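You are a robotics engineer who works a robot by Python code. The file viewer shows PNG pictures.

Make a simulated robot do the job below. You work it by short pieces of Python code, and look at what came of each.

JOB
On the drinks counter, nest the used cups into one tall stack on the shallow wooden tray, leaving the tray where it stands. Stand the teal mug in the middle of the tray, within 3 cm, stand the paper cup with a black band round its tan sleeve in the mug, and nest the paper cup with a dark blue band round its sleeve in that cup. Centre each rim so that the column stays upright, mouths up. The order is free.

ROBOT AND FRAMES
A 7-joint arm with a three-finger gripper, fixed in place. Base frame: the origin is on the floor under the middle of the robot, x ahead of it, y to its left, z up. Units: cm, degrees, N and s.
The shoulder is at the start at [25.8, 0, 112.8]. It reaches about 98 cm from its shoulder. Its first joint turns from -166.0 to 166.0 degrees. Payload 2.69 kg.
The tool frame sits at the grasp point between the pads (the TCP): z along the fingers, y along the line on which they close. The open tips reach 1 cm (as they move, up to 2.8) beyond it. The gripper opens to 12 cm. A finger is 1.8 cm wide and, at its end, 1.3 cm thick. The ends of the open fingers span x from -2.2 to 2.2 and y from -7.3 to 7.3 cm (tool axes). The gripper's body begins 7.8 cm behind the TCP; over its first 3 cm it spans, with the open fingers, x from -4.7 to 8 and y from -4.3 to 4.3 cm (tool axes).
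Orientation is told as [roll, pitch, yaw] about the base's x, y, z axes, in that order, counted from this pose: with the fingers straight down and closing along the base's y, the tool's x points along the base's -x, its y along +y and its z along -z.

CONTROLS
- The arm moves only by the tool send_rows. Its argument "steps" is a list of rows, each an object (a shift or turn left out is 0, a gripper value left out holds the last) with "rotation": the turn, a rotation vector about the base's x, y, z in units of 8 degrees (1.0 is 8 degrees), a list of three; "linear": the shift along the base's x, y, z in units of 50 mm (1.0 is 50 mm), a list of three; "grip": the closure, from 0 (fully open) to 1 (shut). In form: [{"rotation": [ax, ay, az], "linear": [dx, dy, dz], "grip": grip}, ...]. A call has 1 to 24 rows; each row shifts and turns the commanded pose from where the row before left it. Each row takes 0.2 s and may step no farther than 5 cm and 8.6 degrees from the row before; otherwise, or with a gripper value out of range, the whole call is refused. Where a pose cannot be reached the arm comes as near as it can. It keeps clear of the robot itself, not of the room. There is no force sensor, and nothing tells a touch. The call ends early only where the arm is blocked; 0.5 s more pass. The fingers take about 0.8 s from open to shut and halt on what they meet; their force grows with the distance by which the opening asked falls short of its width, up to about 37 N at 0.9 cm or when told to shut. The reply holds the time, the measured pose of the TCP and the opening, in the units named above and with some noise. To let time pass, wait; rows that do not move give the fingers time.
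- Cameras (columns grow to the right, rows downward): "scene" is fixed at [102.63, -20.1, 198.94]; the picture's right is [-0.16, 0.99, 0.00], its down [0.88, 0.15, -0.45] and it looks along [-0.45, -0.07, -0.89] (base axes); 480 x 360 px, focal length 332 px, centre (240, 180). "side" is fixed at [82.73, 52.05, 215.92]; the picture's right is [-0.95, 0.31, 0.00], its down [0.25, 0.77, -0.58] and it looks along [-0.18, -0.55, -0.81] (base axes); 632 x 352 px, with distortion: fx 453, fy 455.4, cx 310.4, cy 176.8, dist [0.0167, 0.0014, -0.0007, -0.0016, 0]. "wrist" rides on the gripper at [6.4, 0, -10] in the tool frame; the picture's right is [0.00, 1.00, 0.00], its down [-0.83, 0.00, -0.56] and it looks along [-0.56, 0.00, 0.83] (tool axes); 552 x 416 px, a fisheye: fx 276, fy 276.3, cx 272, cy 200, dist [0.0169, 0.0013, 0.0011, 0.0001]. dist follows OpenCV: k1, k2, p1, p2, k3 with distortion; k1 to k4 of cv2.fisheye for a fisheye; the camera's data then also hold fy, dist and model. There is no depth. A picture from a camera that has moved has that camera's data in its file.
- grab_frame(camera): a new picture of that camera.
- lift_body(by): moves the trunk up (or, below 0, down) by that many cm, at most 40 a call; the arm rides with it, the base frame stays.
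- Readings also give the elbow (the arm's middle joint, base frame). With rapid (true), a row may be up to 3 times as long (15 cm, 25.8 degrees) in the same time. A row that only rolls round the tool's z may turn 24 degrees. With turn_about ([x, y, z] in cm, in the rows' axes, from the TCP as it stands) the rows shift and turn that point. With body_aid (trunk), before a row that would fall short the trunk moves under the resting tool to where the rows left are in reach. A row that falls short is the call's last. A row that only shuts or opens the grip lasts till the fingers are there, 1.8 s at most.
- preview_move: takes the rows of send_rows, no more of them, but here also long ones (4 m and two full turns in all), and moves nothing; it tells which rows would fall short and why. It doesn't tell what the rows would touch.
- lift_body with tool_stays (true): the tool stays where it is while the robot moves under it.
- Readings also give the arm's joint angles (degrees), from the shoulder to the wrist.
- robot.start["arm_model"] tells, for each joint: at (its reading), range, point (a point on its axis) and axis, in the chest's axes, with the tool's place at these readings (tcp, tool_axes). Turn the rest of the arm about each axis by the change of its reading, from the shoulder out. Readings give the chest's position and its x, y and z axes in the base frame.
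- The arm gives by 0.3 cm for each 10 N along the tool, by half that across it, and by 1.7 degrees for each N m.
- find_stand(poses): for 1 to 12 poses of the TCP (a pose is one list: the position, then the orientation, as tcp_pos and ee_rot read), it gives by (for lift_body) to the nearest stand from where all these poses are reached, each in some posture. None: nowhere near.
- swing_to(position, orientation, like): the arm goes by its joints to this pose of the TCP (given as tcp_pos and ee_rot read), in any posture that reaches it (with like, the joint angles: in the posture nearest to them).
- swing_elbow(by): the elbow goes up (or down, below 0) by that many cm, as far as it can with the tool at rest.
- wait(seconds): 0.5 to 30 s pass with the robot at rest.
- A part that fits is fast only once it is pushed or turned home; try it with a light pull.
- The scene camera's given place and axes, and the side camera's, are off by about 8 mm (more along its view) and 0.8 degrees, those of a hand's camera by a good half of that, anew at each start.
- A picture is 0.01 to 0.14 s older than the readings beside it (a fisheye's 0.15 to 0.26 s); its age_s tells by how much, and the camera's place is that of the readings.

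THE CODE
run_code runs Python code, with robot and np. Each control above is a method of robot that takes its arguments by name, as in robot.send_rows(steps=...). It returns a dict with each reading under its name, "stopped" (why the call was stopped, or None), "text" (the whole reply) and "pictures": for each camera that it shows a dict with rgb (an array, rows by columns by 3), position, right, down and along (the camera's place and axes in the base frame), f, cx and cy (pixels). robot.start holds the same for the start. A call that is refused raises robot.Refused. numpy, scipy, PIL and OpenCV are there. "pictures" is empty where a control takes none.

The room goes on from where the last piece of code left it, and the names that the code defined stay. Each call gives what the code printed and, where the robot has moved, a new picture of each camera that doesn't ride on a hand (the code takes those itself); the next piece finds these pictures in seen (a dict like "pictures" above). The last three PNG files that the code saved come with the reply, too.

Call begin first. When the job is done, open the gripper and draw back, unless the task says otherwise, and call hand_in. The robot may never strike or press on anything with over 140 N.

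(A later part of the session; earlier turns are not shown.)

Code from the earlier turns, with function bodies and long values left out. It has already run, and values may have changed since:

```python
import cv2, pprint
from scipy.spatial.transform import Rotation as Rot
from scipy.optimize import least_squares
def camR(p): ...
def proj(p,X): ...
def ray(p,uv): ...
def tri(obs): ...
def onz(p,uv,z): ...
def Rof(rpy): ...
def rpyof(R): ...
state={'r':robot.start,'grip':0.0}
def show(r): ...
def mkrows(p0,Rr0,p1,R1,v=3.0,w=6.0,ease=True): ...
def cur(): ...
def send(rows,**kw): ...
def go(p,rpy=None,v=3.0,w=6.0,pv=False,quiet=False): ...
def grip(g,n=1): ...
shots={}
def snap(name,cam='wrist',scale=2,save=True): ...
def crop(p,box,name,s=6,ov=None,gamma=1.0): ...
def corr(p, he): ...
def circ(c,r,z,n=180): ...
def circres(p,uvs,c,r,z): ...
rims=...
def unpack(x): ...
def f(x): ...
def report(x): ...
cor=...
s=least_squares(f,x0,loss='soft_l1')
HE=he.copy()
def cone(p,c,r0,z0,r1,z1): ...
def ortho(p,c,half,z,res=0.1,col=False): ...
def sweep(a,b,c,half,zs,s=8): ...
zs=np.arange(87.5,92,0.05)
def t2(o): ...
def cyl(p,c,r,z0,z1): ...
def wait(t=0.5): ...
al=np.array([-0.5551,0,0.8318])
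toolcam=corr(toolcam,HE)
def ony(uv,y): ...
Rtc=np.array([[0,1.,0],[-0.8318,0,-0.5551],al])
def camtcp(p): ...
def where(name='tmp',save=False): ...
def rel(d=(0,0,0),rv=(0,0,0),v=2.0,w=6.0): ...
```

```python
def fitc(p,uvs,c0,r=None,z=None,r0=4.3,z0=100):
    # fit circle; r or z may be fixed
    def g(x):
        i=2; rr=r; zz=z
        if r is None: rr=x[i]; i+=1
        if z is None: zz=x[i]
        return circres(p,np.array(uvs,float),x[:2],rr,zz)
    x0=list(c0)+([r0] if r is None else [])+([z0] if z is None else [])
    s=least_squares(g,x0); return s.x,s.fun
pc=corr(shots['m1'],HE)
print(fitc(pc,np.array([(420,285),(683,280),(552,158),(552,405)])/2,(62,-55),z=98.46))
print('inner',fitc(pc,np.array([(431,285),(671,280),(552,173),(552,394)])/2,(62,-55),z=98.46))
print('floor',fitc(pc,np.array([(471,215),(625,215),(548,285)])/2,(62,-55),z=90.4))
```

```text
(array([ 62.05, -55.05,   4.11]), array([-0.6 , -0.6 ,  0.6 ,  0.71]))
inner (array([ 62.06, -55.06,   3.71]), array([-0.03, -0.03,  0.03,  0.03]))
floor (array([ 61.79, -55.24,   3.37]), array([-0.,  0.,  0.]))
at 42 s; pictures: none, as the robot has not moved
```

```python
rims['m']['m1']=[(420,285),(683,280),(552,158),(552,405)]
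rims['m']['g30']=[(360,265),(533,262),(447,184),(445,349)]
cor['B']['g30']=(611,378); cor['C']['g30']=(674,569); cor['C']['m1']=(755,626)
del cor['B']['v1']
names=['v0','v1','b0','k0','k1','k2','t0','m0','g30','m1']
nomtool=dict(shots['g30']); nomtool.update(position=np.array([6.4,0,-10.]),right=np.array([0,1.,0]),down=np.array([-0.8318,0,-0.5551]),along=al)
pads=[(12.0,[(302,337),(314,393),(240,517),(213,462)],[(797,294),(762,435),(830,561)]),(10.44,[(339,323),(350,380),(283,497),(260,440)],[(758,281),(728,421),(787,540)]),(8.4,[(381,314),(390,368),(335,481),(316,425)],[(713,270),(691,410),(740,526)])]
def padpts(he):
    tc=corr(nomtool,he); out=[]
    for w,L,Rr in pads:
        def o(uv,y):
            d=ray(tc,np.array(uv)/2); return tc['position']+d*(y-tc['position'][1])/d[1]
        out.append(([o(u,-w/2) for u in L],[o(u,w/2) for u in Rr]))
    return out
def f2(x,sp=0.1,sr=0.15):
    he,C,T,D=unpack(x); cams={n:corr(shots[n],he+D[n]) for n in names}; r=[]
    for k,o in rims.items():
        for n,u in o.items(): r+=list(np.array(circres(cams[n],np.array(u)/2,C[k][:2],C[k][3],C[k][2]))/0.6)
    for k,o in cor.items():
        for n,u in o.items(): r+=list((proj(cams[n],T[k])[0]-np.array(u)/2)/1.0)
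    r+=list(he[:3]/0.4)+list(he[3:]/0.45)
    for n in names: r+=list(D[n][:3]/sp)+list(D[n][3:]/sr)
    pp=padpts(he)
    for L,Rr in pp:
        r+=[((L[0][2]+L[1][2])-(Rr[0][2]+Rr[1][2]))/2/0.15,(L[0][0]+L[1][0])/2/0.15,(Rr[0][0]+Rr[1][0])/2/0.15]
    L,Rr=pp[0]; r+=[((L[0][2]+L[1][2]+Rr[0][2]+Rr[1][2])/4-0.95)/0.15]
    return np.array(r)
x0=np.r_[s.x[:30],np.zeros(6*len(names))]
s=least_squares(f2,x0,loss='soft_l1'); he,C,T,D=unpack(s.x); print(he,C,T,np.sqrt(np.mean(s.fun**2)),sep='\n')
print(np.sqrt(np.diag(np.linalg.inv(s.jac.T@s.jac)))[:30]); report(s.x); print(padpts(he))
```

```text
[-0.06  0.01 -0.51  0.18 -0.25  0.06]
{'k': array([ 87.19, -12.2 , 100.96,   4.5 ]), 'b': array([ 83.02,   9.37, 101.01,   4.49]), 'm': array([ 61.92, -55.27,  99.14,   3.99])}
{'A': array([ 53.18, -28.85,  93.05]), 'B': array([ 67.2 , -42.74,  92.79]), 'C': array([ 81.03, -28.78,  92.96]), 'D': array([ 66.9 , -15.04,  93.17])}
0.6144485122874279
[0.05 0.11 0.13 0.17 0.17 0.14 0.07 0.07 0.19 0.03 0.1  0.1  0.2  0.03 0.1  0.08 0.24 0.04 0.16 0.13 0.36 0.14 0.14 0.31 0.12 0.12 0.21 0.13 0.13
 0.27]
k k0 [-0.01 -0.17  0.16  0.05]
k k1 [-0.08 -0.02  0.72  0.36]
k k2 [-0.78 -0.14  0.11  0.24]
k v1 [-0.21 -0.19  0.24  0.02]
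k t0 [ 0.26 -0.25  0.18  0.11]
k b0 [-0.19 -0.21]
b b0 [ 0.24 -0.01  0.07 -0.04]
b k0 [-0.37  0.05  0.15  0.03]
b k2 [ 0.25 -0.9  -0.23  0.09]
b v1 [ 0.2  -0.39  0.01]
m m0 [-0.05 -0.33 -0.47 -0.05]
m t0 [ 0.46 -1.22 -0.64  0.51]
m v0 [-0.01  0.19]
m m1 [-0.47 -0.43  0.56  0.86]
m g30 [-0.04  0.29  0.27  0.42]
A t0 [-0.31  0.05]
A k2 [-0.06  0.46]
B v0 [-0.12 -0.31]
B t0 [ 0.15 -0.31]
B m0 [-2.44  0.42]
B k1 [0.75 0.05]
B g30 [1.67 3.64]
C v0 [-0.12  0.32]
C t0 [-0.22  0.38]
C v1 [ 0.66 -0.06]
C m0 [0.2  0.13]
C k0 [ 0.43 -0.5 ]
C b0 [-0.8  -0.13]
C g30 [-0.22 -0.42]
C m1 [-0.16  0.  ]
D v0 [-0.15  0.06]
D t0 [-0.02 -0.05]
D k2 [0.   0.12]
v0 [-0.02  0.04  0.01  0.06  0.04  0.01]
v1 [ 0.09  0.03 -0.    0.05 -0.19 -0.06]
b0 [ 0.02 -0.02 -0.05 -0.03  0.07 -0.05]
k0 [ 0.01  0.02  0.14  0.03  0.03 -0.06]
k1 [ 0.01  0.08  0.06  0.05 -0.05  0.03]
k2 [ 0.04 -0.04 -0.01 -0.06 -0.1   0.06]
t0 [ 0.01 -0.04 -0.16 -0.03 -0.02  0.05]
m0 [ 0.   -0.09 -0.01 -0.05  0.01 -0.01]
g30 [-0.04  0.04  0.02  0.04  0.01  0.01]
m1 [-0.02  0.    0.02 -0.02  0.02 -0.01]
[([array([ 0.82, -6.  ,  1.06]), array([-0.78, -6.  ,  0.98]), array([-0.64, -6.  , -3.68]), array([ 0.83, -6.  , -3.75])], [array([2.05, 6.  , 0.98]), array([-2.14,  6.  ,  0.98]), array([-1.85,  6.  , -3.79])]), ([array([ 0.84, -5.22,  1.75]), array([-0.85, -5.22,  1.73]), array([-0.59, -5.22, -3.1 ]), array([ 0.9 , -5.22, -3.16])], [array([2.05, 5.22, 1.67]), array([-2.21,  5.22,  1.74]), array([-1.89,  5.22, -3.08])]), ([array([ 0.85, -4.2 ,  2.2 ]), array([-0.8 , -4.2 ,  2.25]), array([-0.53, -4.2 , -2.62]), array([ 0.94, -4.2 , -2.73])], [array([2.07, 4.2 , 2.23]), array([-2.13,  4.2 ,  2.18]), array([-1.79,  4.2 , -2.67])])]
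at 42 s; pictures: none, as the robot has not moved
```

```python
HE=he.copy(); cams={n:corr(shots[n],he+D[n]) for n in names}
sweep('k0','v1',(78,-8),4,zs); sweep('k0','b0',(79,-4),3,zs); sweep('k1','k2',(96,-10),2.5,zs)
for a,b in [('t0','v1'),('t0','v0'),('v1','v0'),('t0','m0')]: sweep(a,b,(67.2,-28.8) if b!='m0' else (67.2,-33),4.5 if b!='m0' else 3,zs,12)
def now():
    # mean of the two pose reports
    p=robot.grab_frame(camera='wrist')['pictures']['wrist']; t,R=camtcp(p); t2,R2=cur()
    return (2*t+t2)/3, Rot.from_matrix([R,R,R2]).mean().as_matrix()
def fine(p,rpy=None,v=1.5,w=6.0):
    t,R=now(); rv=(0,0,0) if rpy is None else Rot.from_matrix(Rof(rpy)@R.T).as_rotvec(degrees=True)
    return rel(np.array(p)-t,rv,v,w)
fine([61.92,-55.27,103],[0,0,25]); where()
fine([61.92,-55.27,97.5],v=1.0); p=where('m2',True)
```

```text
k0 v1 (78, -8) z=89.80 c=0.97
k0 b0 (79, -4) z=89.85 c=0.99
k1 k2 (96, -10) z=89.85 c=0.98
t0 v1 (67.2, -28.8) z=90.25 c=0.95
t0 v0 (67.2, -28.8) z=91.20 c=0.99
v1 v0 (67.2, -28.8) z=90.45 c=0.97
t0 m0 (67.2, -33) z=90.70 c=0.98
read [61.89, -55.3, 103.08] [0.1, -0.2, 25.0] | by cam [ 61.93 -55.33 103.07] [-0.06 -0.28 25.28] | w 10.4
read [61.84, -55.17, 97.45] [0.1, -0.2, 25.0] | by cam [ 61.82 -55.21  97.4 ] [ 0.07 -0.3  25.31] | w 10.4
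at 46 s; pictures: scene, side, m2.png
```

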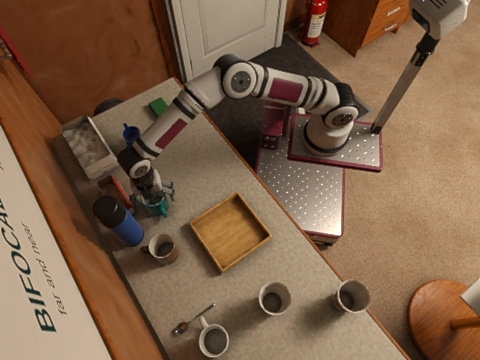

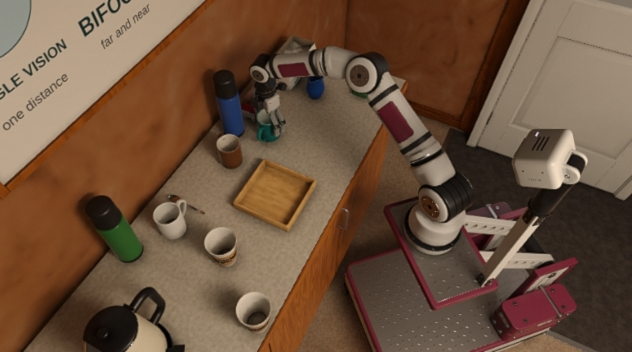

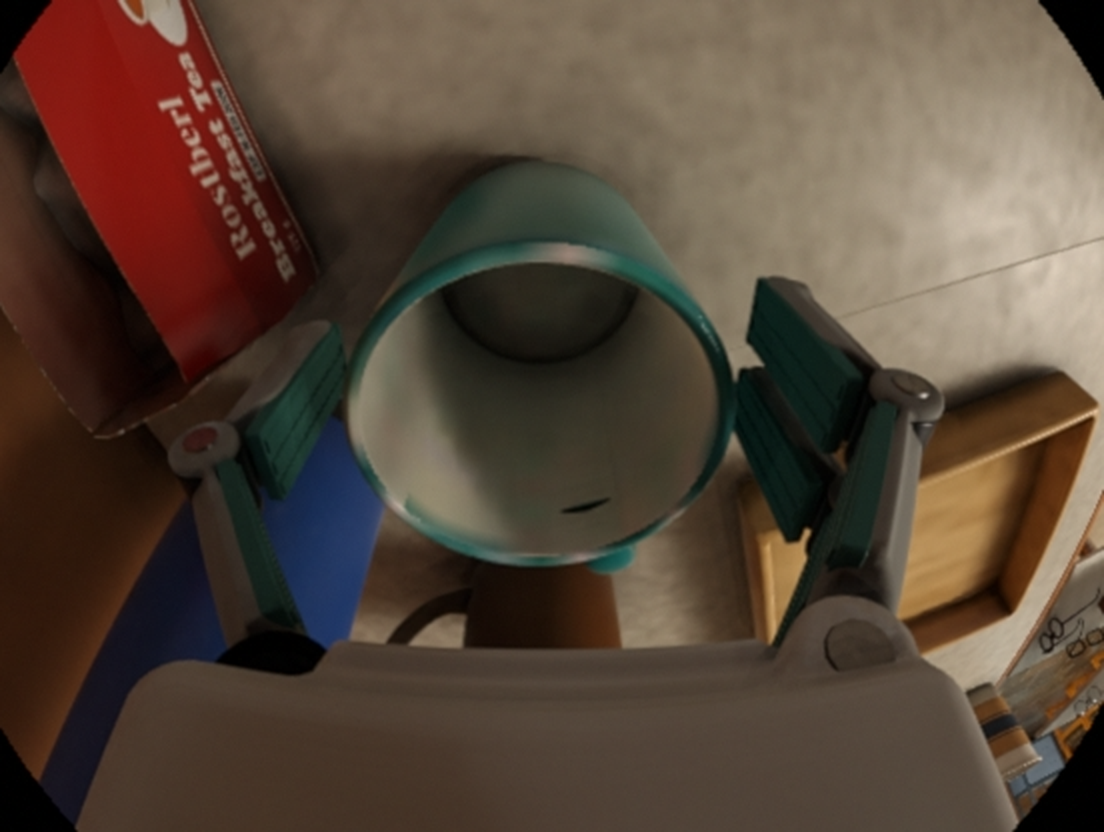

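```python
pc=corr(shots['m2'],HE)
print(fitc(pc,np.array([(346,410),(737,410),(543,242),(543,567)])/2,(62,-55),r=4.0,z0=99))
r=send([{'grip':g} for g in (0.18,0.23,0.27,0.30,0.33,0.36,0.39,0.42,0.42)]); show(r); p=where('m3',True)
```

```text
(array([ 61.92, -55.23,  99.14]), array([-0.63, -0.63,  0.58,  0.98]))
{'clock': 48.4, 'tcp_pos': [61.93, -55.21, 97.46], 'ee_rot': [0.0, 0.0, 24.9], 'grip_width': 7.77, 'joint angles': [72.6, 55.1, 31.3, 66.2, -28.0, 65.6, -66.0], 'elbow': [37.66, -31.83, 132.51], 'stopped': None}
read [61.93, -55.21, 97.46] [0.0, 0.0, 24.9] | by cam [ 61.85 -55.12  97.42] [-0.07 -0.03 25.08] | w 7.77
at 49 s; pictures: scene, side, m3.png
```

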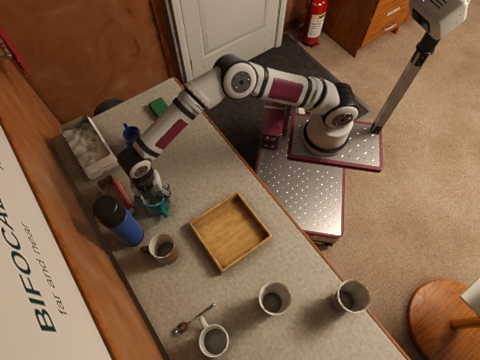

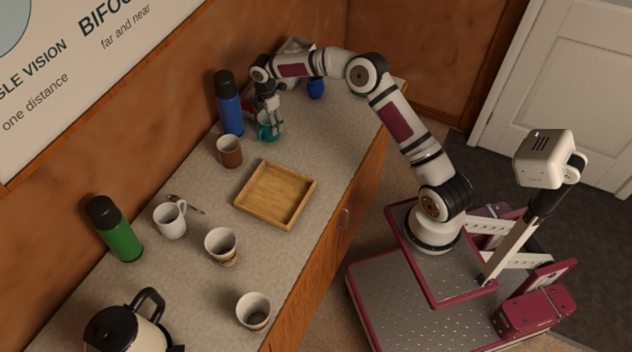

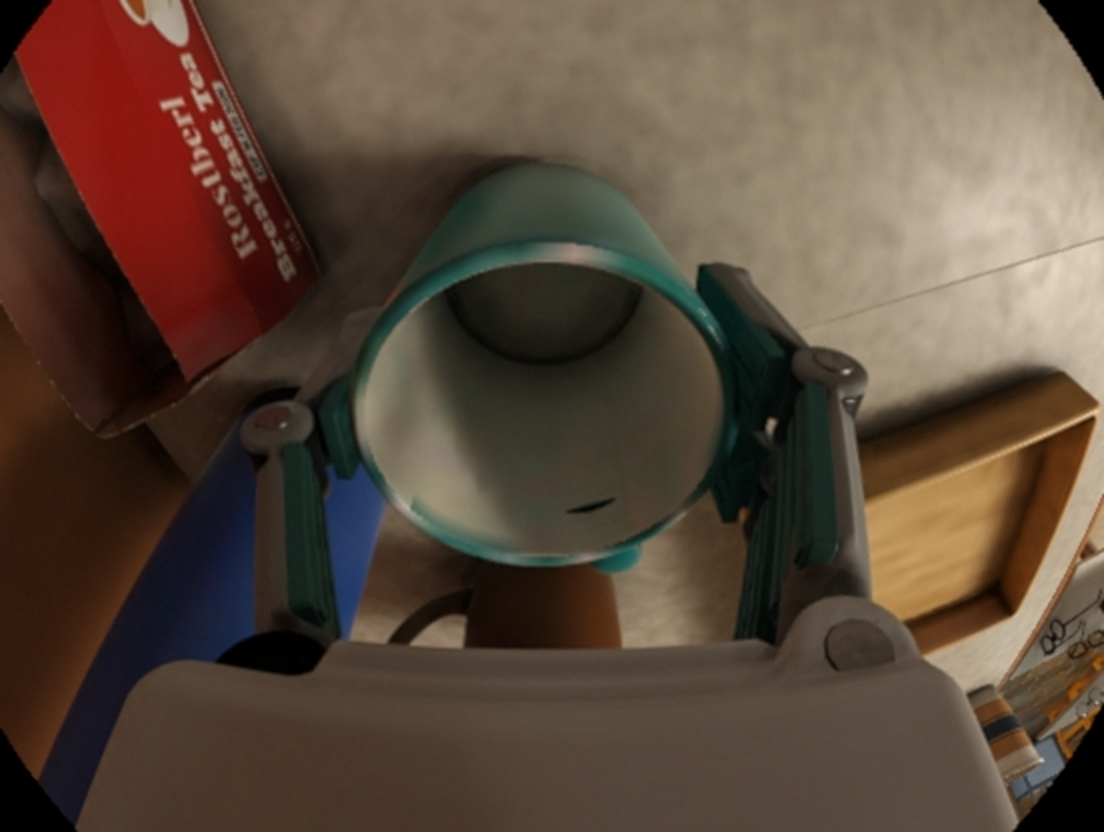

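```python
rel([0,0,8],v=1.2); p=where('m4',True)
```

```text
read [62.01, -55.16, 105.57] [0.1, 0.0, 24.9] | by cam [ 61.82 -55.17 105.47] [ 0.09  0.05 25.14] | w 6.92
at 52 s; pictures: scene, side, m4.png
```

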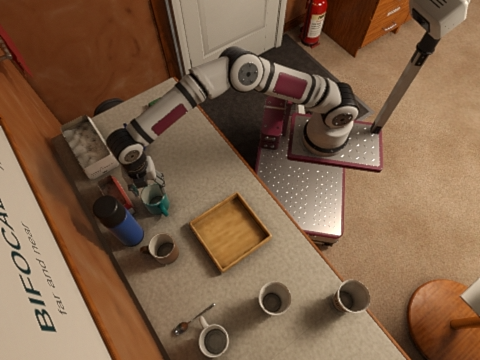

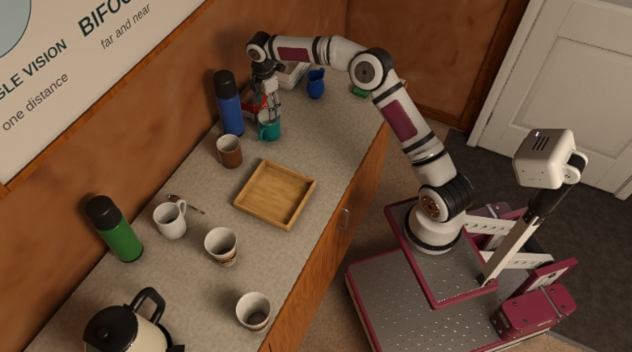

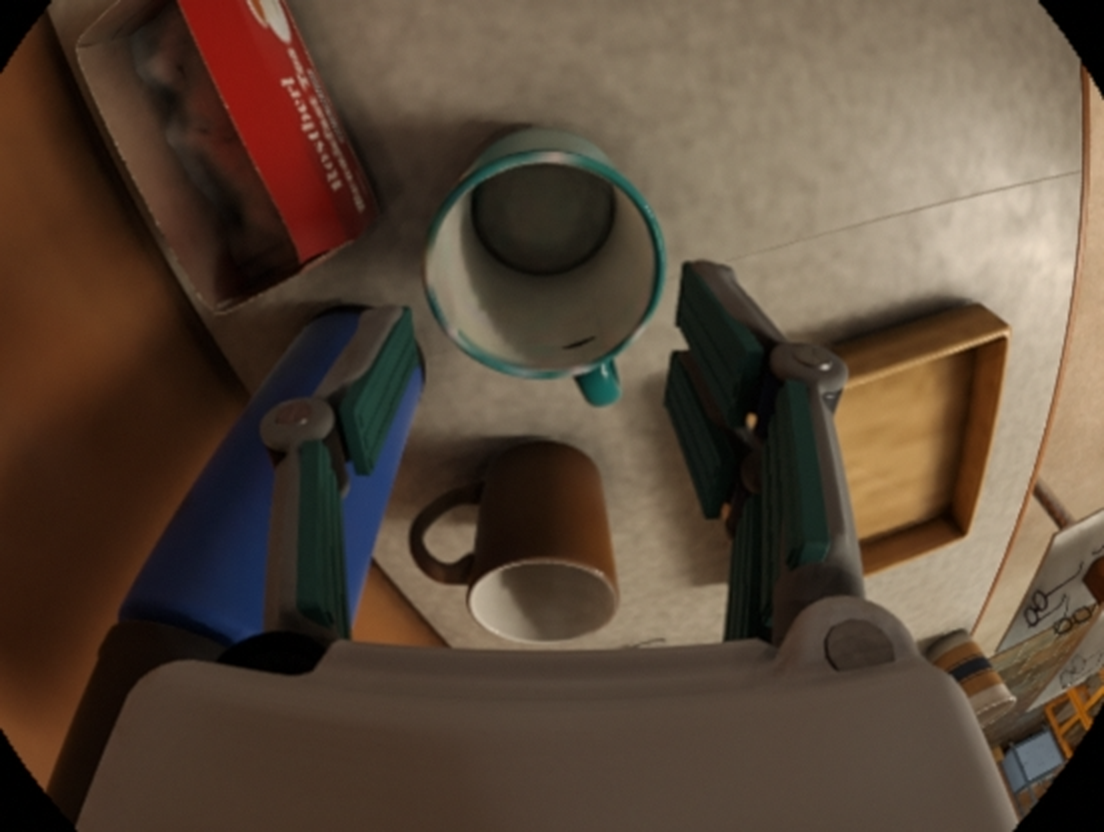

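```python
pc=corr(shots['m4'],HE)
print('now',fitc(pc,np.array([(422,265),(666,265),(544,150),(544,380)])/2,(62,-55),r=4.0,z0=99))
pc=corr(shots['m3'],HE)
print('gripped',fitc(pc,np.array([(352,410),(742,410),(547,242),(547,567)])/2,(62,-55),r=4.0,z0=99))
for n,u in [('m1',(603,415)),('m4',(600,391))]:
    print(n,onz(corr(shots[n],HE),np.array(u)/2,96))
print(state['r']['text'])
crop(shots['m3'],(100,110,450,330),'a',4,gamma=0.6)
grip(0.13)
```

```text
now (array([ 61.56, -55.27,  99.1 ]), array([-0.29, -0.29,  0.3 ,  0.33]))
gripped (array([ 61.91, -55.02,  99.13]), array([-0.59, -0.6 ,  0.55,  0.92]))
m1 [ 67.04 -50.35  96.  ]
m4 [ 66.4  -50.29  96.  ]
clock: 51.5
tcp_pos: [62.01, -55.16, 105.57]
ee_rot: [0.1, 0.0, 24.9]
grip_width: 6.92
joint angles: [72.7, 51.1, 33.8, 60.7, -26.7, 75.1, -67.5]
elbow: [37.38, -30.36, 134.76]
trunk travel left (down, up): [-42.5, 16.1]
chest position: [25.97, -0.19, 112.61]
chest axes: [[1.0, 0.0, -0.0007], [0.0, 1.0, 0.001], [0.0007, -0.001, 1.0]]
{'clock': 52.3, 'tcp_pos': [61.86, -55.23, 105.58], 'ee_rot': [0.1, 0.1, 24.9], 'grip_width': 10.44, 'joint angles': [72.7, 51.2, 33.8, 60.6, -26.7, 75.2, -67.5], 'elbow': [37.76, -30.55, 135.06], 'stopped': None}
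at 52 s; pictures: scene, side, a.png
```

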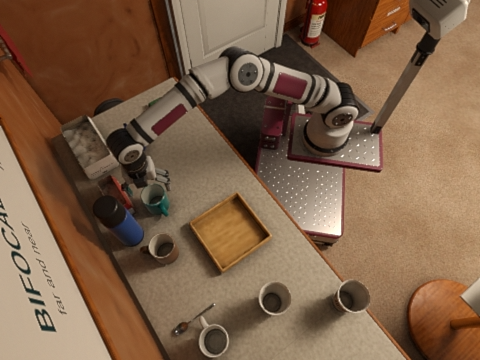

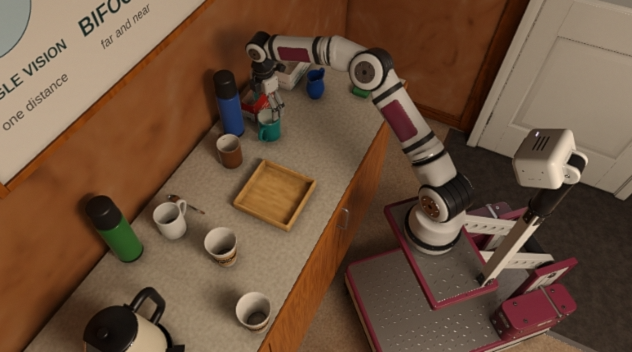

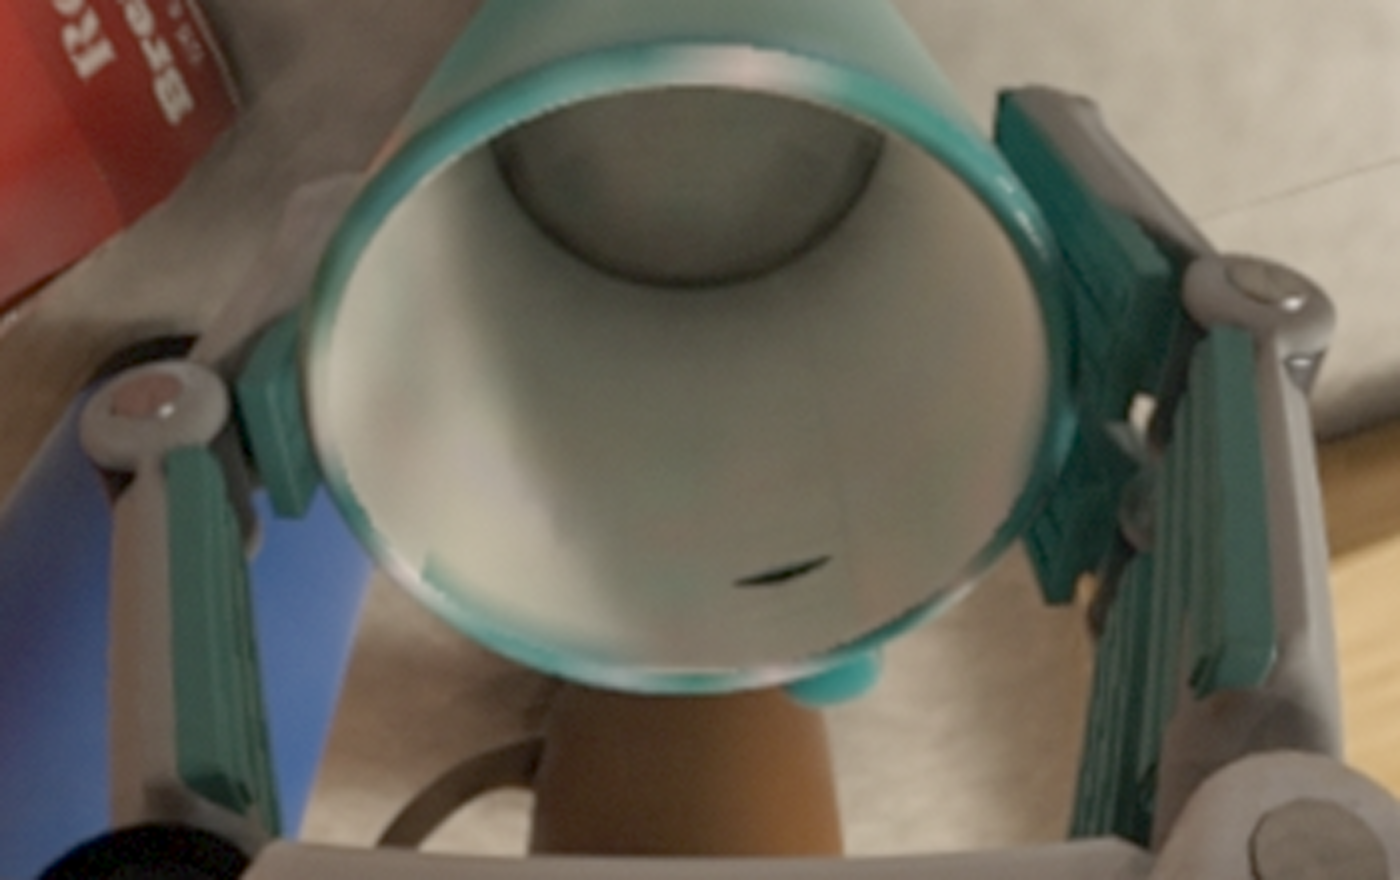

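```python
fine([61.58,-55.27,103],[0,0,25]); where()
fine([61.58,-55.27,97.2],v=1.0); p=where('m5',False)
print(fitc(corr(p,HE),np.array([(346,410),(737,410)])/2,(62,-55),r=4.0,z=99.1))
r=send([{'grip':0.27}]); show(r)
r=send([{'grip':0.36}]); show(r)
r=send([{'grip':1.0}]); show(r); p=where('m6',True)
r=send([{'linear':[0,0,0.05],'grip':1.0}]*4); show(r); p=where('m7',True)
```

```text
read [61.55, -55.34, 102.86] [0.1, 0.1, 24.9] | by cam [ 61.52 -55.23 102.9 ] [ 0.12  0.01 25.18] | w 10.44
read [61.59, -55.39, 97.16] [0.1, 0.1, 24.9] | by cam [ 61.49 -55.21  97.3 ] [ 0.18  0.07 25.18] | w 10.44
(array([ 61.8 , -55.14]), array([-0., -0.]))
{'clock': 56.7, 'tcp_pos': [61.58, -55.37, 97.33], 'ee_rot': [0.2, 0.1, 24.9], 'grip_width': 8.71, 'joint angles': [72.7, 55.5, 31.3, 65.9, -28.1, 65.8, -66.2], 'elbow': [37.8, -32.29, 132.3], 'stopped': None}
{'clock': 57.3, 'tcp_pos': [61.55, -55.4, 97.38], 'ee_rot': [-0.3, 0.3, 25.0], 'grip_width': 7.69, 'joint angles': [72.7, 55.2, 31.2, 66.4, -28.3, 65.3, -65.9], 'elbow': [38.18, -31.92, 132.42], 'stopped': None}
{'clock': 58.1, 'tcp_pos': [61.56, -55.36, 97.38], 'ee_rot': [-0.2, -0.1, 24.9], 'grip_width': 7.69, 'joint angles': [72.9, 55.2, 31.4, 66.5, -28.0, 65.2, -66.1], 'elbow': [37.93, -31.96, 132.45], 'stopped': None}
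read [61.55, -55.36, 97.38] [-0.2, -0.1, 24.9] | by cam [ 61.6  -55.2   97.38] [-0.14 -0.15 25.23] | w 7.69
{'clock': 59.7, 'tcp_pos': [61.88, -55.3, 98.38], 'ee_rot': [-0.2, 0.1, 24.9], 'grip_width': 7.69, 'joint angles': [72.7, 54.6, 31.4, 65.8, -27.8, 66.3, -66.2], 'elbow': [37.6, -31.52, 132.86], 'stopped': None}
read [61.88, -55.3, 98.35] [-0.2, 0.1, 24.9] | by cam [ 61.8  -55.25  98.35] [-0.28 -0.02 25.16] | w 7.69
at 60 s; pictures: scene, side, m6.png, m7.png
```

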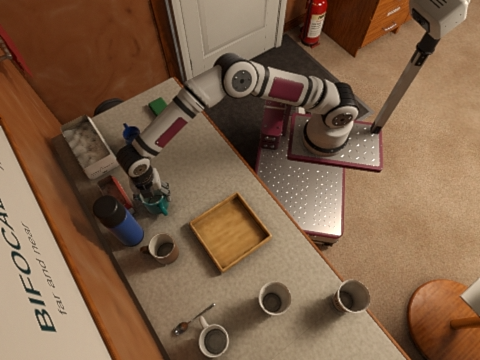

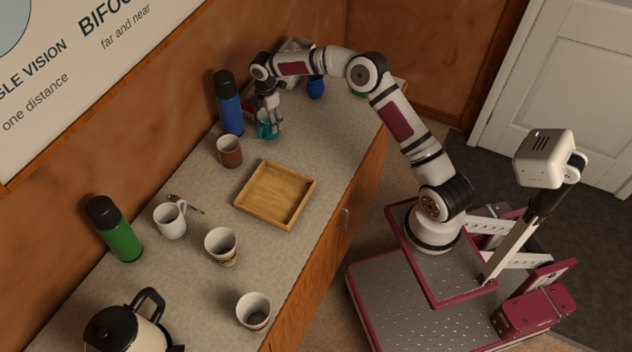

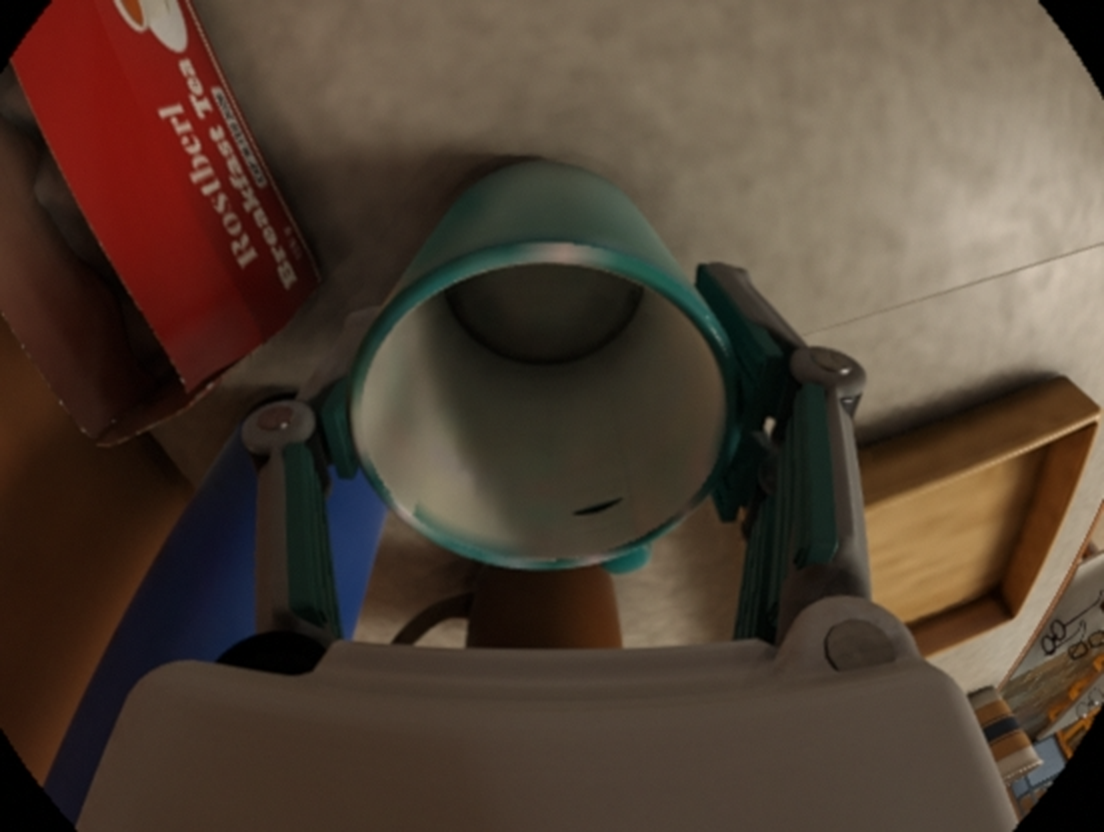

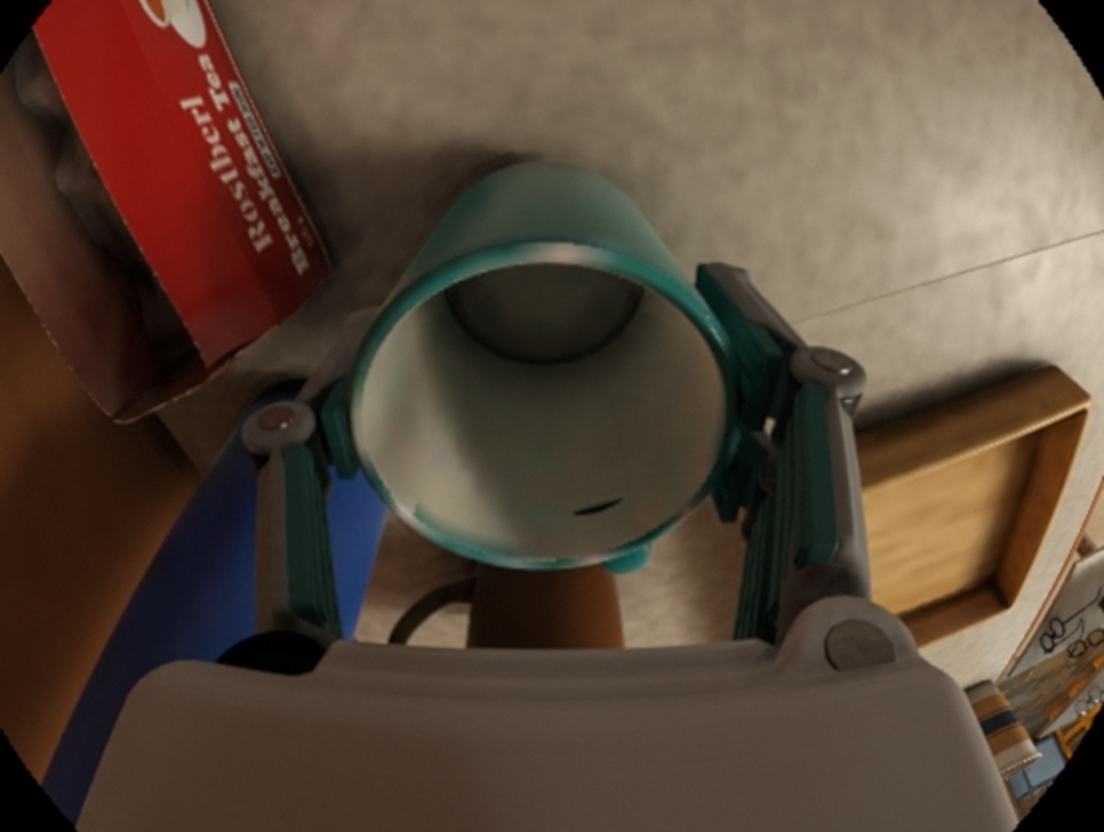

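```python
state['grip']=1.0
_send=send
def send(rows,**kw):
    out=[]
    for r in rows:
        r=dict(r)
        if 'grip' in r: state['grip']=r['grip']
        r['grip']=state['grip']; out.append(r)
    return _send(out,**kw)
def slip(a,b,box=(200,125,350,275)):
    x0,y0,x1,y1=box
    A=shots[a]['rgb'][y0:y1,x0:x1].astype(np.float32).mean(2); B=shots[b]['rgb'][y0:y1,x0:x1].astype(np.float32).mean(2)
    return np.round(cv2.phaseCorrelate(A,B,cv2.createHanningWindow(A.shape[::-1],cv2.CV_32F))[0],2)
rel([0,0,1.5],v=0.5); wait(2); p=where('m8',False); print(slip('m6','m8'))
if abs(slip('m6','m8')).max()<1.5 and state['r']['grip_width']>7.5:
    rel([0,0,3.5],v=0.7); p=where('m9',True); print(slip('m6','m9'))
```

```text
read [61.71, -55.3, 99.89] [-0.2, 0.1, 24.9] | by cam [ 61.83 -55.33  99.88] [-0.23 -0.03 25.13] | w 7.69
[-0.06  0.03]
read [61.71, -55.22, 103.37] [-0.2, 0.1, 24.9] | by cam [ 61.61 -55.32 103.28] [-0.26  0.01 25.07] | w 7.69
[-0.11  0.09]
at 66 s; pictures: scene, side, m9.png
```

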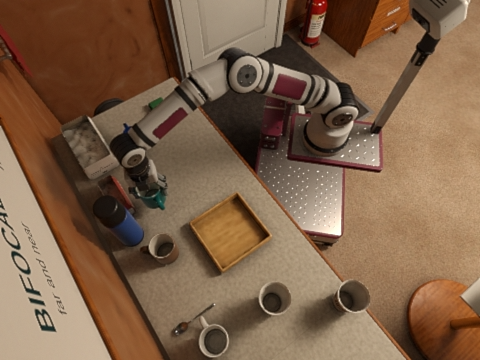

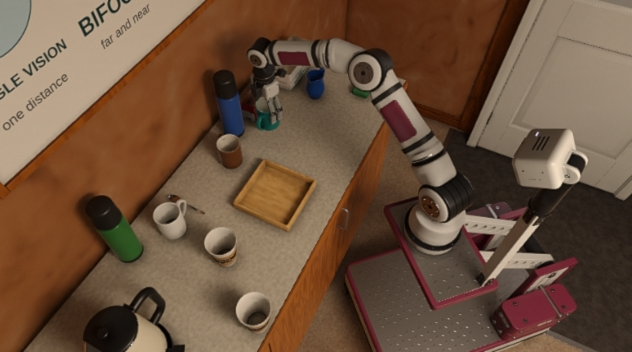

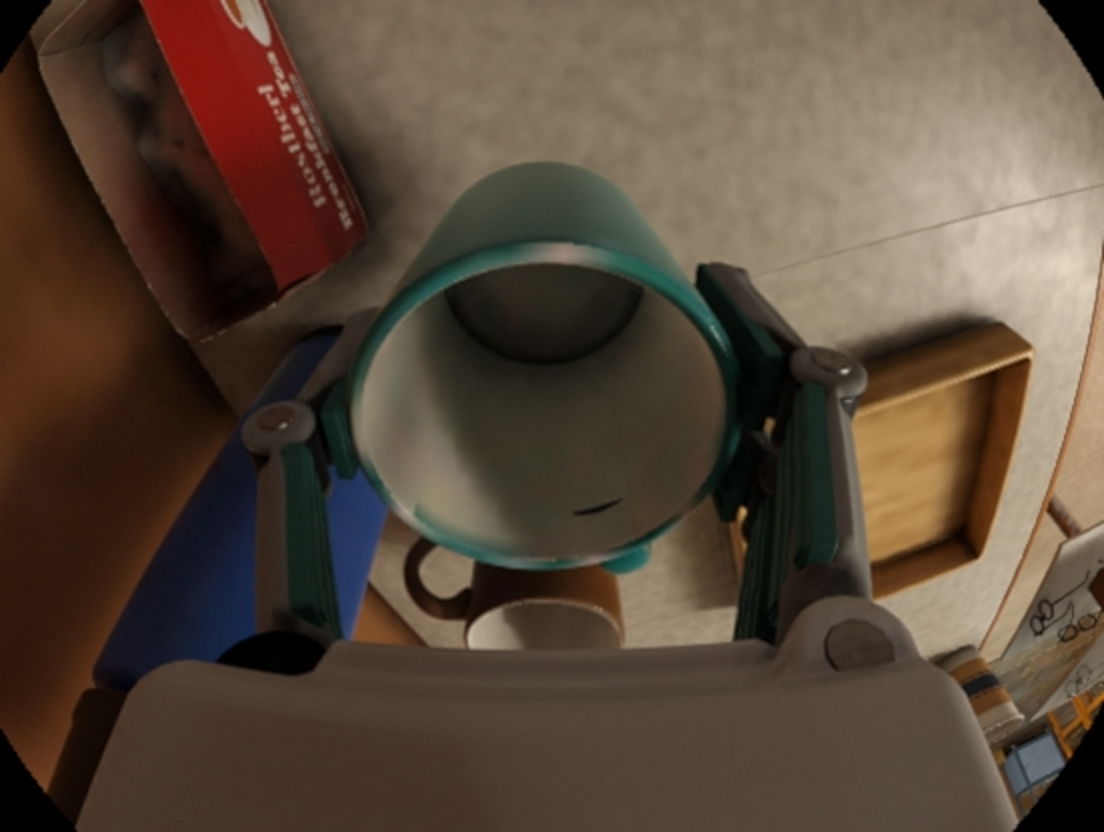

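```python
fine([62.5,-45,103.5],v=1.5); 
fine([67.08,-28.85,103.5],[0,0,25.1],v=1.5); p=where('m10',False); print(slip('m6','m10'))
fine([67.08,-28.85,99.2],[-0.1,-0.1,25.1],v=0.8); p=where('m11',True); print(slip('m6','m11'))
```

```text
read [67.11, -28.88, 103.54] [0.2, -0.1, 24.9] | by cam [ 67.02 -28.85 103.51] [ 0.21  0.05 25.12] | w 7.69
[-0.05  0.06]
read [67.18, -29.07, 99.26] [0.2, -0.1, 24.9] | by cam [ 67.12 -28.88  99.2 ] [ 0.2  -0.05 25.08] | w 7.69
[ 0.03 -0.08]
at 75 s; pictures: scene, side, m11.png
```

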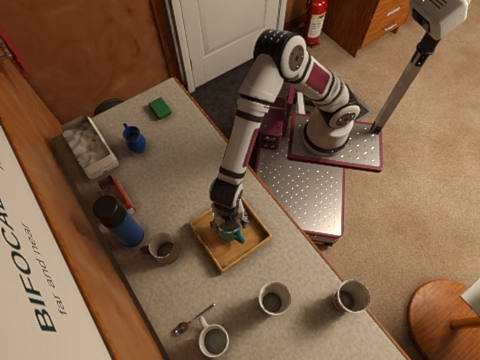

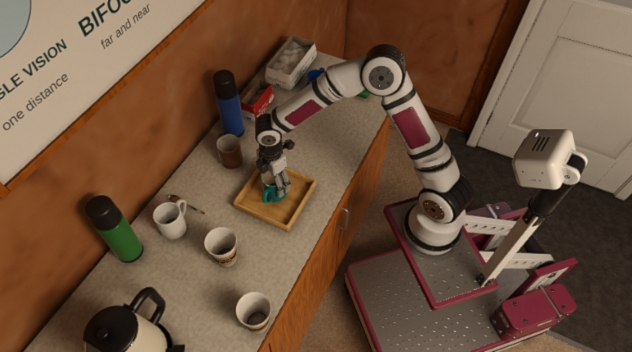

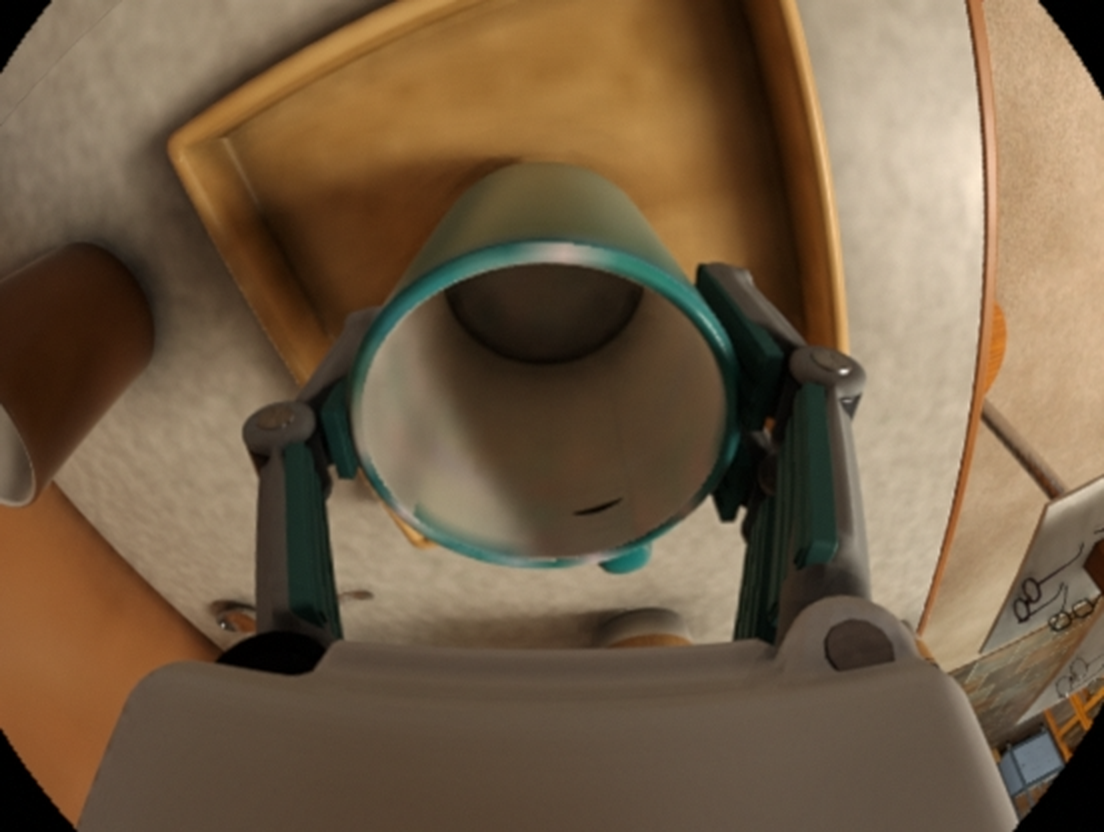

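```python
zc=99.2
for i,dz in enumerate([-0.6,-0.3,-0.25,-0.25]):
    rel([0,0,dz],v=0.3); zc+=dz; print('cmd %.2f'%zc,end=' '); p=where('d%d'%i,i==3); print('   mug',slip('m11','d%d'%i))
```

```text
cmd 98.60 read [67.06, -28.77, 98.52] [0.2, -0.1, 24.9] | by cam [ 67.13 -28.85  98.58] [ 0.1  -0.05 25.1 ] | w 7.69
   mug [0.01 0.01]
cmd 98.30 read [67.05, -28.9, 98.26] [0.2, -0.1, 24.9] | by cam [ 67.09 -28.87  98.31] [ 0.19  0.01 25.13] | w 7.69
   mug [ 0.04 -0.02]
cmd 98.05 read [67.04, -28.92, 98.03] [0.2, -0.1, 24.9] | by cam [ 67.16 -28.89  98.14] [ 0.22 -0.06 25.05] | w 7.69
   mug [-0.06  0.04]
cmd 97.80 read [67.01, -28.91, 98.01] [0.0, -0.2, 24.8] | by cam [ 67.15 -28.93  98.04] [-0.08 -0.24 25.2 ] | w 7.69
   mug [0.02 0.06]
at 79 s; pictures: scene, side, d3.png
```

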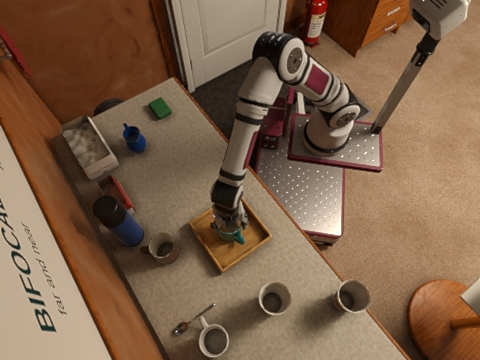

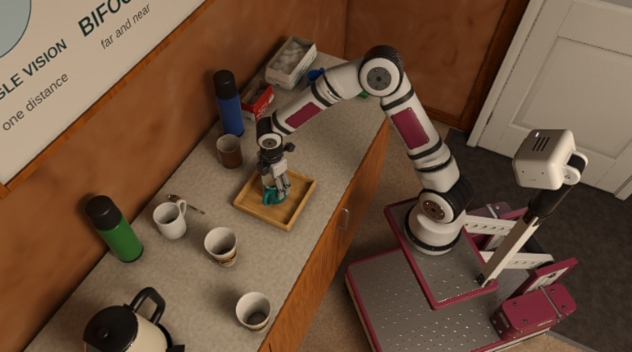

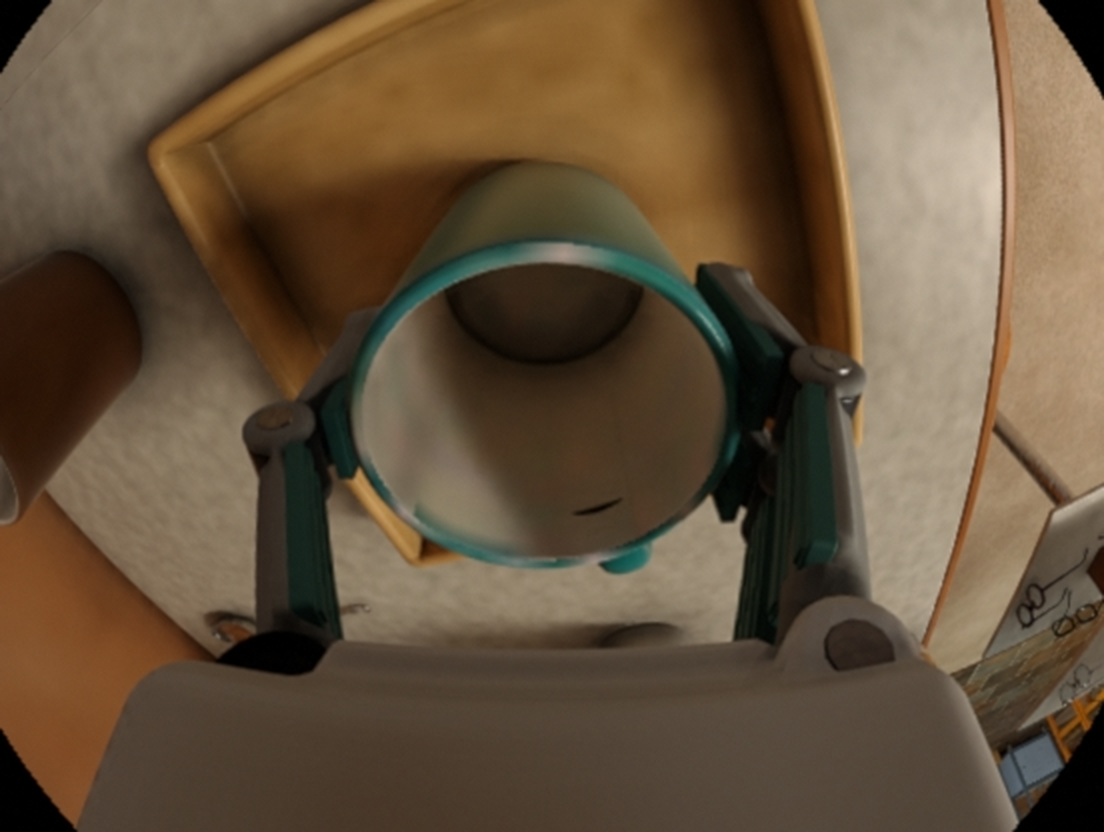

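```python
rel([0,0,0.12],v=0.3)
grip(0.30); grip(0.08); p=where('r0',True)
rel([0,0,7],v=1.2); p=where('r1',True)
```

```text
{'clock': 80.2, 'tcp_pos': [67.11, -28.9, 97.91], 'ee_rot': [0.0, -0.2, 24.8], 'grip_width': 8.37, 'joint angles': [60.6, 35.4, 34.3, 105.7, -26.5, 46.9, -37.7], 'elbow': [40.21, -20.99, 142.54], 'stopped': None}
{'clock': 80.9, 'tcp_pos': [67.07, -28.87, 97.92], 'ee_rot': [0.1, -0.2, 24.8], 'grip_width': 11.03, 'joint angles': [60.7, 35.4, 34.3, 105.7, -26.5, 46.9, -37.7], 'elbow': [40.43, -20.9, 142.96], 'stopped': None}
read [67.08, -28.87, 97.92] [0.0, -0.2, 24.8] | by cam [ 67.12 -28.92  97.91] [-0.01 -0.24 25.19] | w 11.03
read [67.09, -28.9, 104.83] [0.0, -0.2, 24.8] | by cam [ 67.11 -28.86 104.98] [-0.04 -0.17 25.14] | w 11.03
at 84 s; pictures: scene, side, r0.png, r1.png
```

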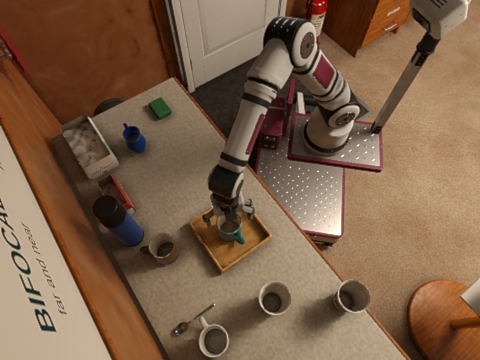

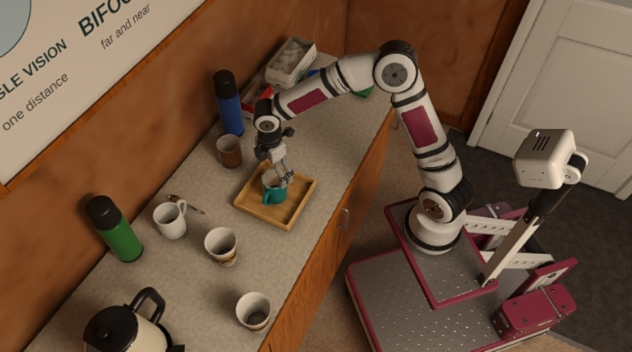

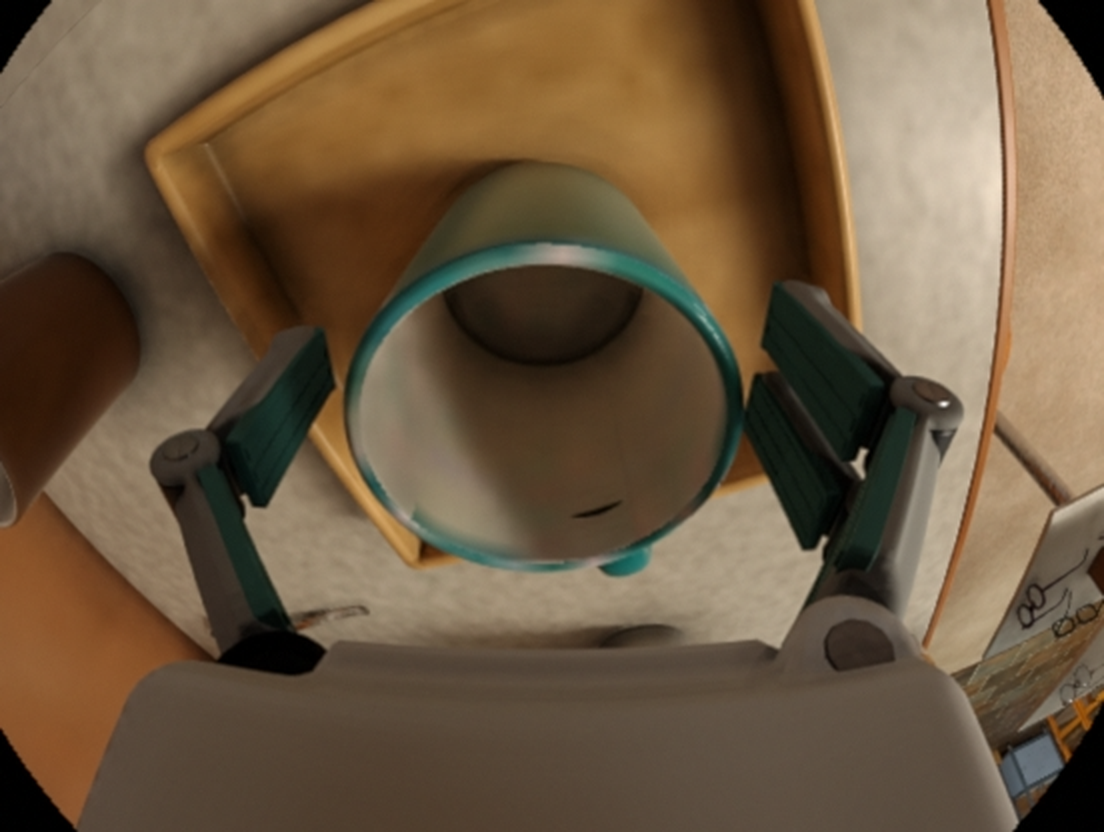

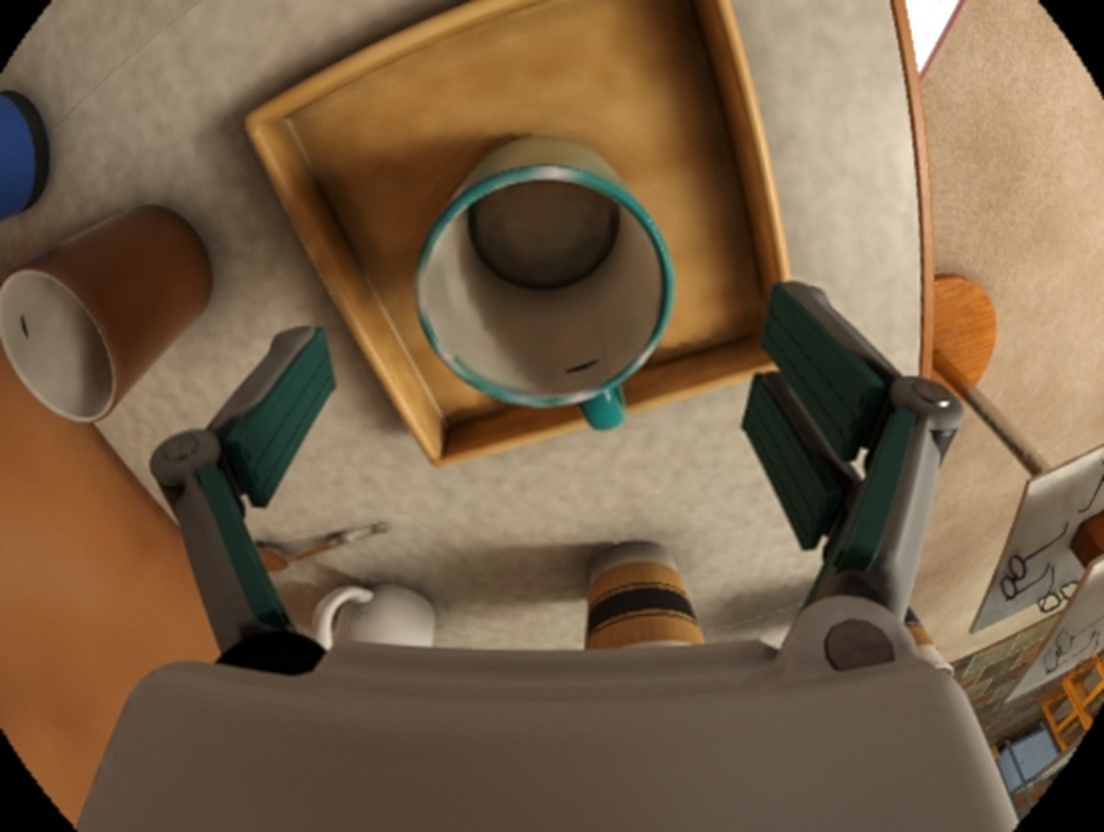

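```python
print(fitc(corr(shots['r0'],HE),np.array([(344,412),(745,412),(545,242),(545,572)])/2,(67,-29),r=4.0,z0=99.8))
print(fitc(corr(shots['r1'],HE),np.array([(416,285),(675,285),(545,165),(545,408)])/2,(67,-29),r=4.0,z0=99.8))
print('inner',fitc(corr(shots['r0'],HE),np.array([(360,412),(727,412),(545,265),(545,560)])/2,(67,-29),z=99.7))
rel([0,0,5],v=2)
fine([87.19,-12.2,110],[0,0,25],v=3); where()
fine([87.19,-12.2,106],[0,0,25],v=1.5); p=where('k3',True)
```

```text
(array([ 67.11, -28.92,  99.89]), array([-0.37, -0.38,  0.35,  0.58]))
(array([ 67.08, -28.81,  99.98]), array([-0.6 , -0.6 ,  0.6 ,  0.71]))
inner (array([ 67.25, -28.88,   3.7 ]), array([ 0.27,  0.27, -0.28, -0.4 ]))
read [87.09, -12.16, 109.85] [0.0, -0.2, 24.8] | by cam [ 87.17 -12.07 109.9 ] [-0.14 -0.13 25.08] | w 11.03
read [87.15, -12.39, 106.01] [0.0, -0.2, 24.8] | by cam [ 87.2  -12.22 106.12] [-0.17 -0.15 25.14] | w 11.03
at 90 s; pictures: scene, side, k3.png
```

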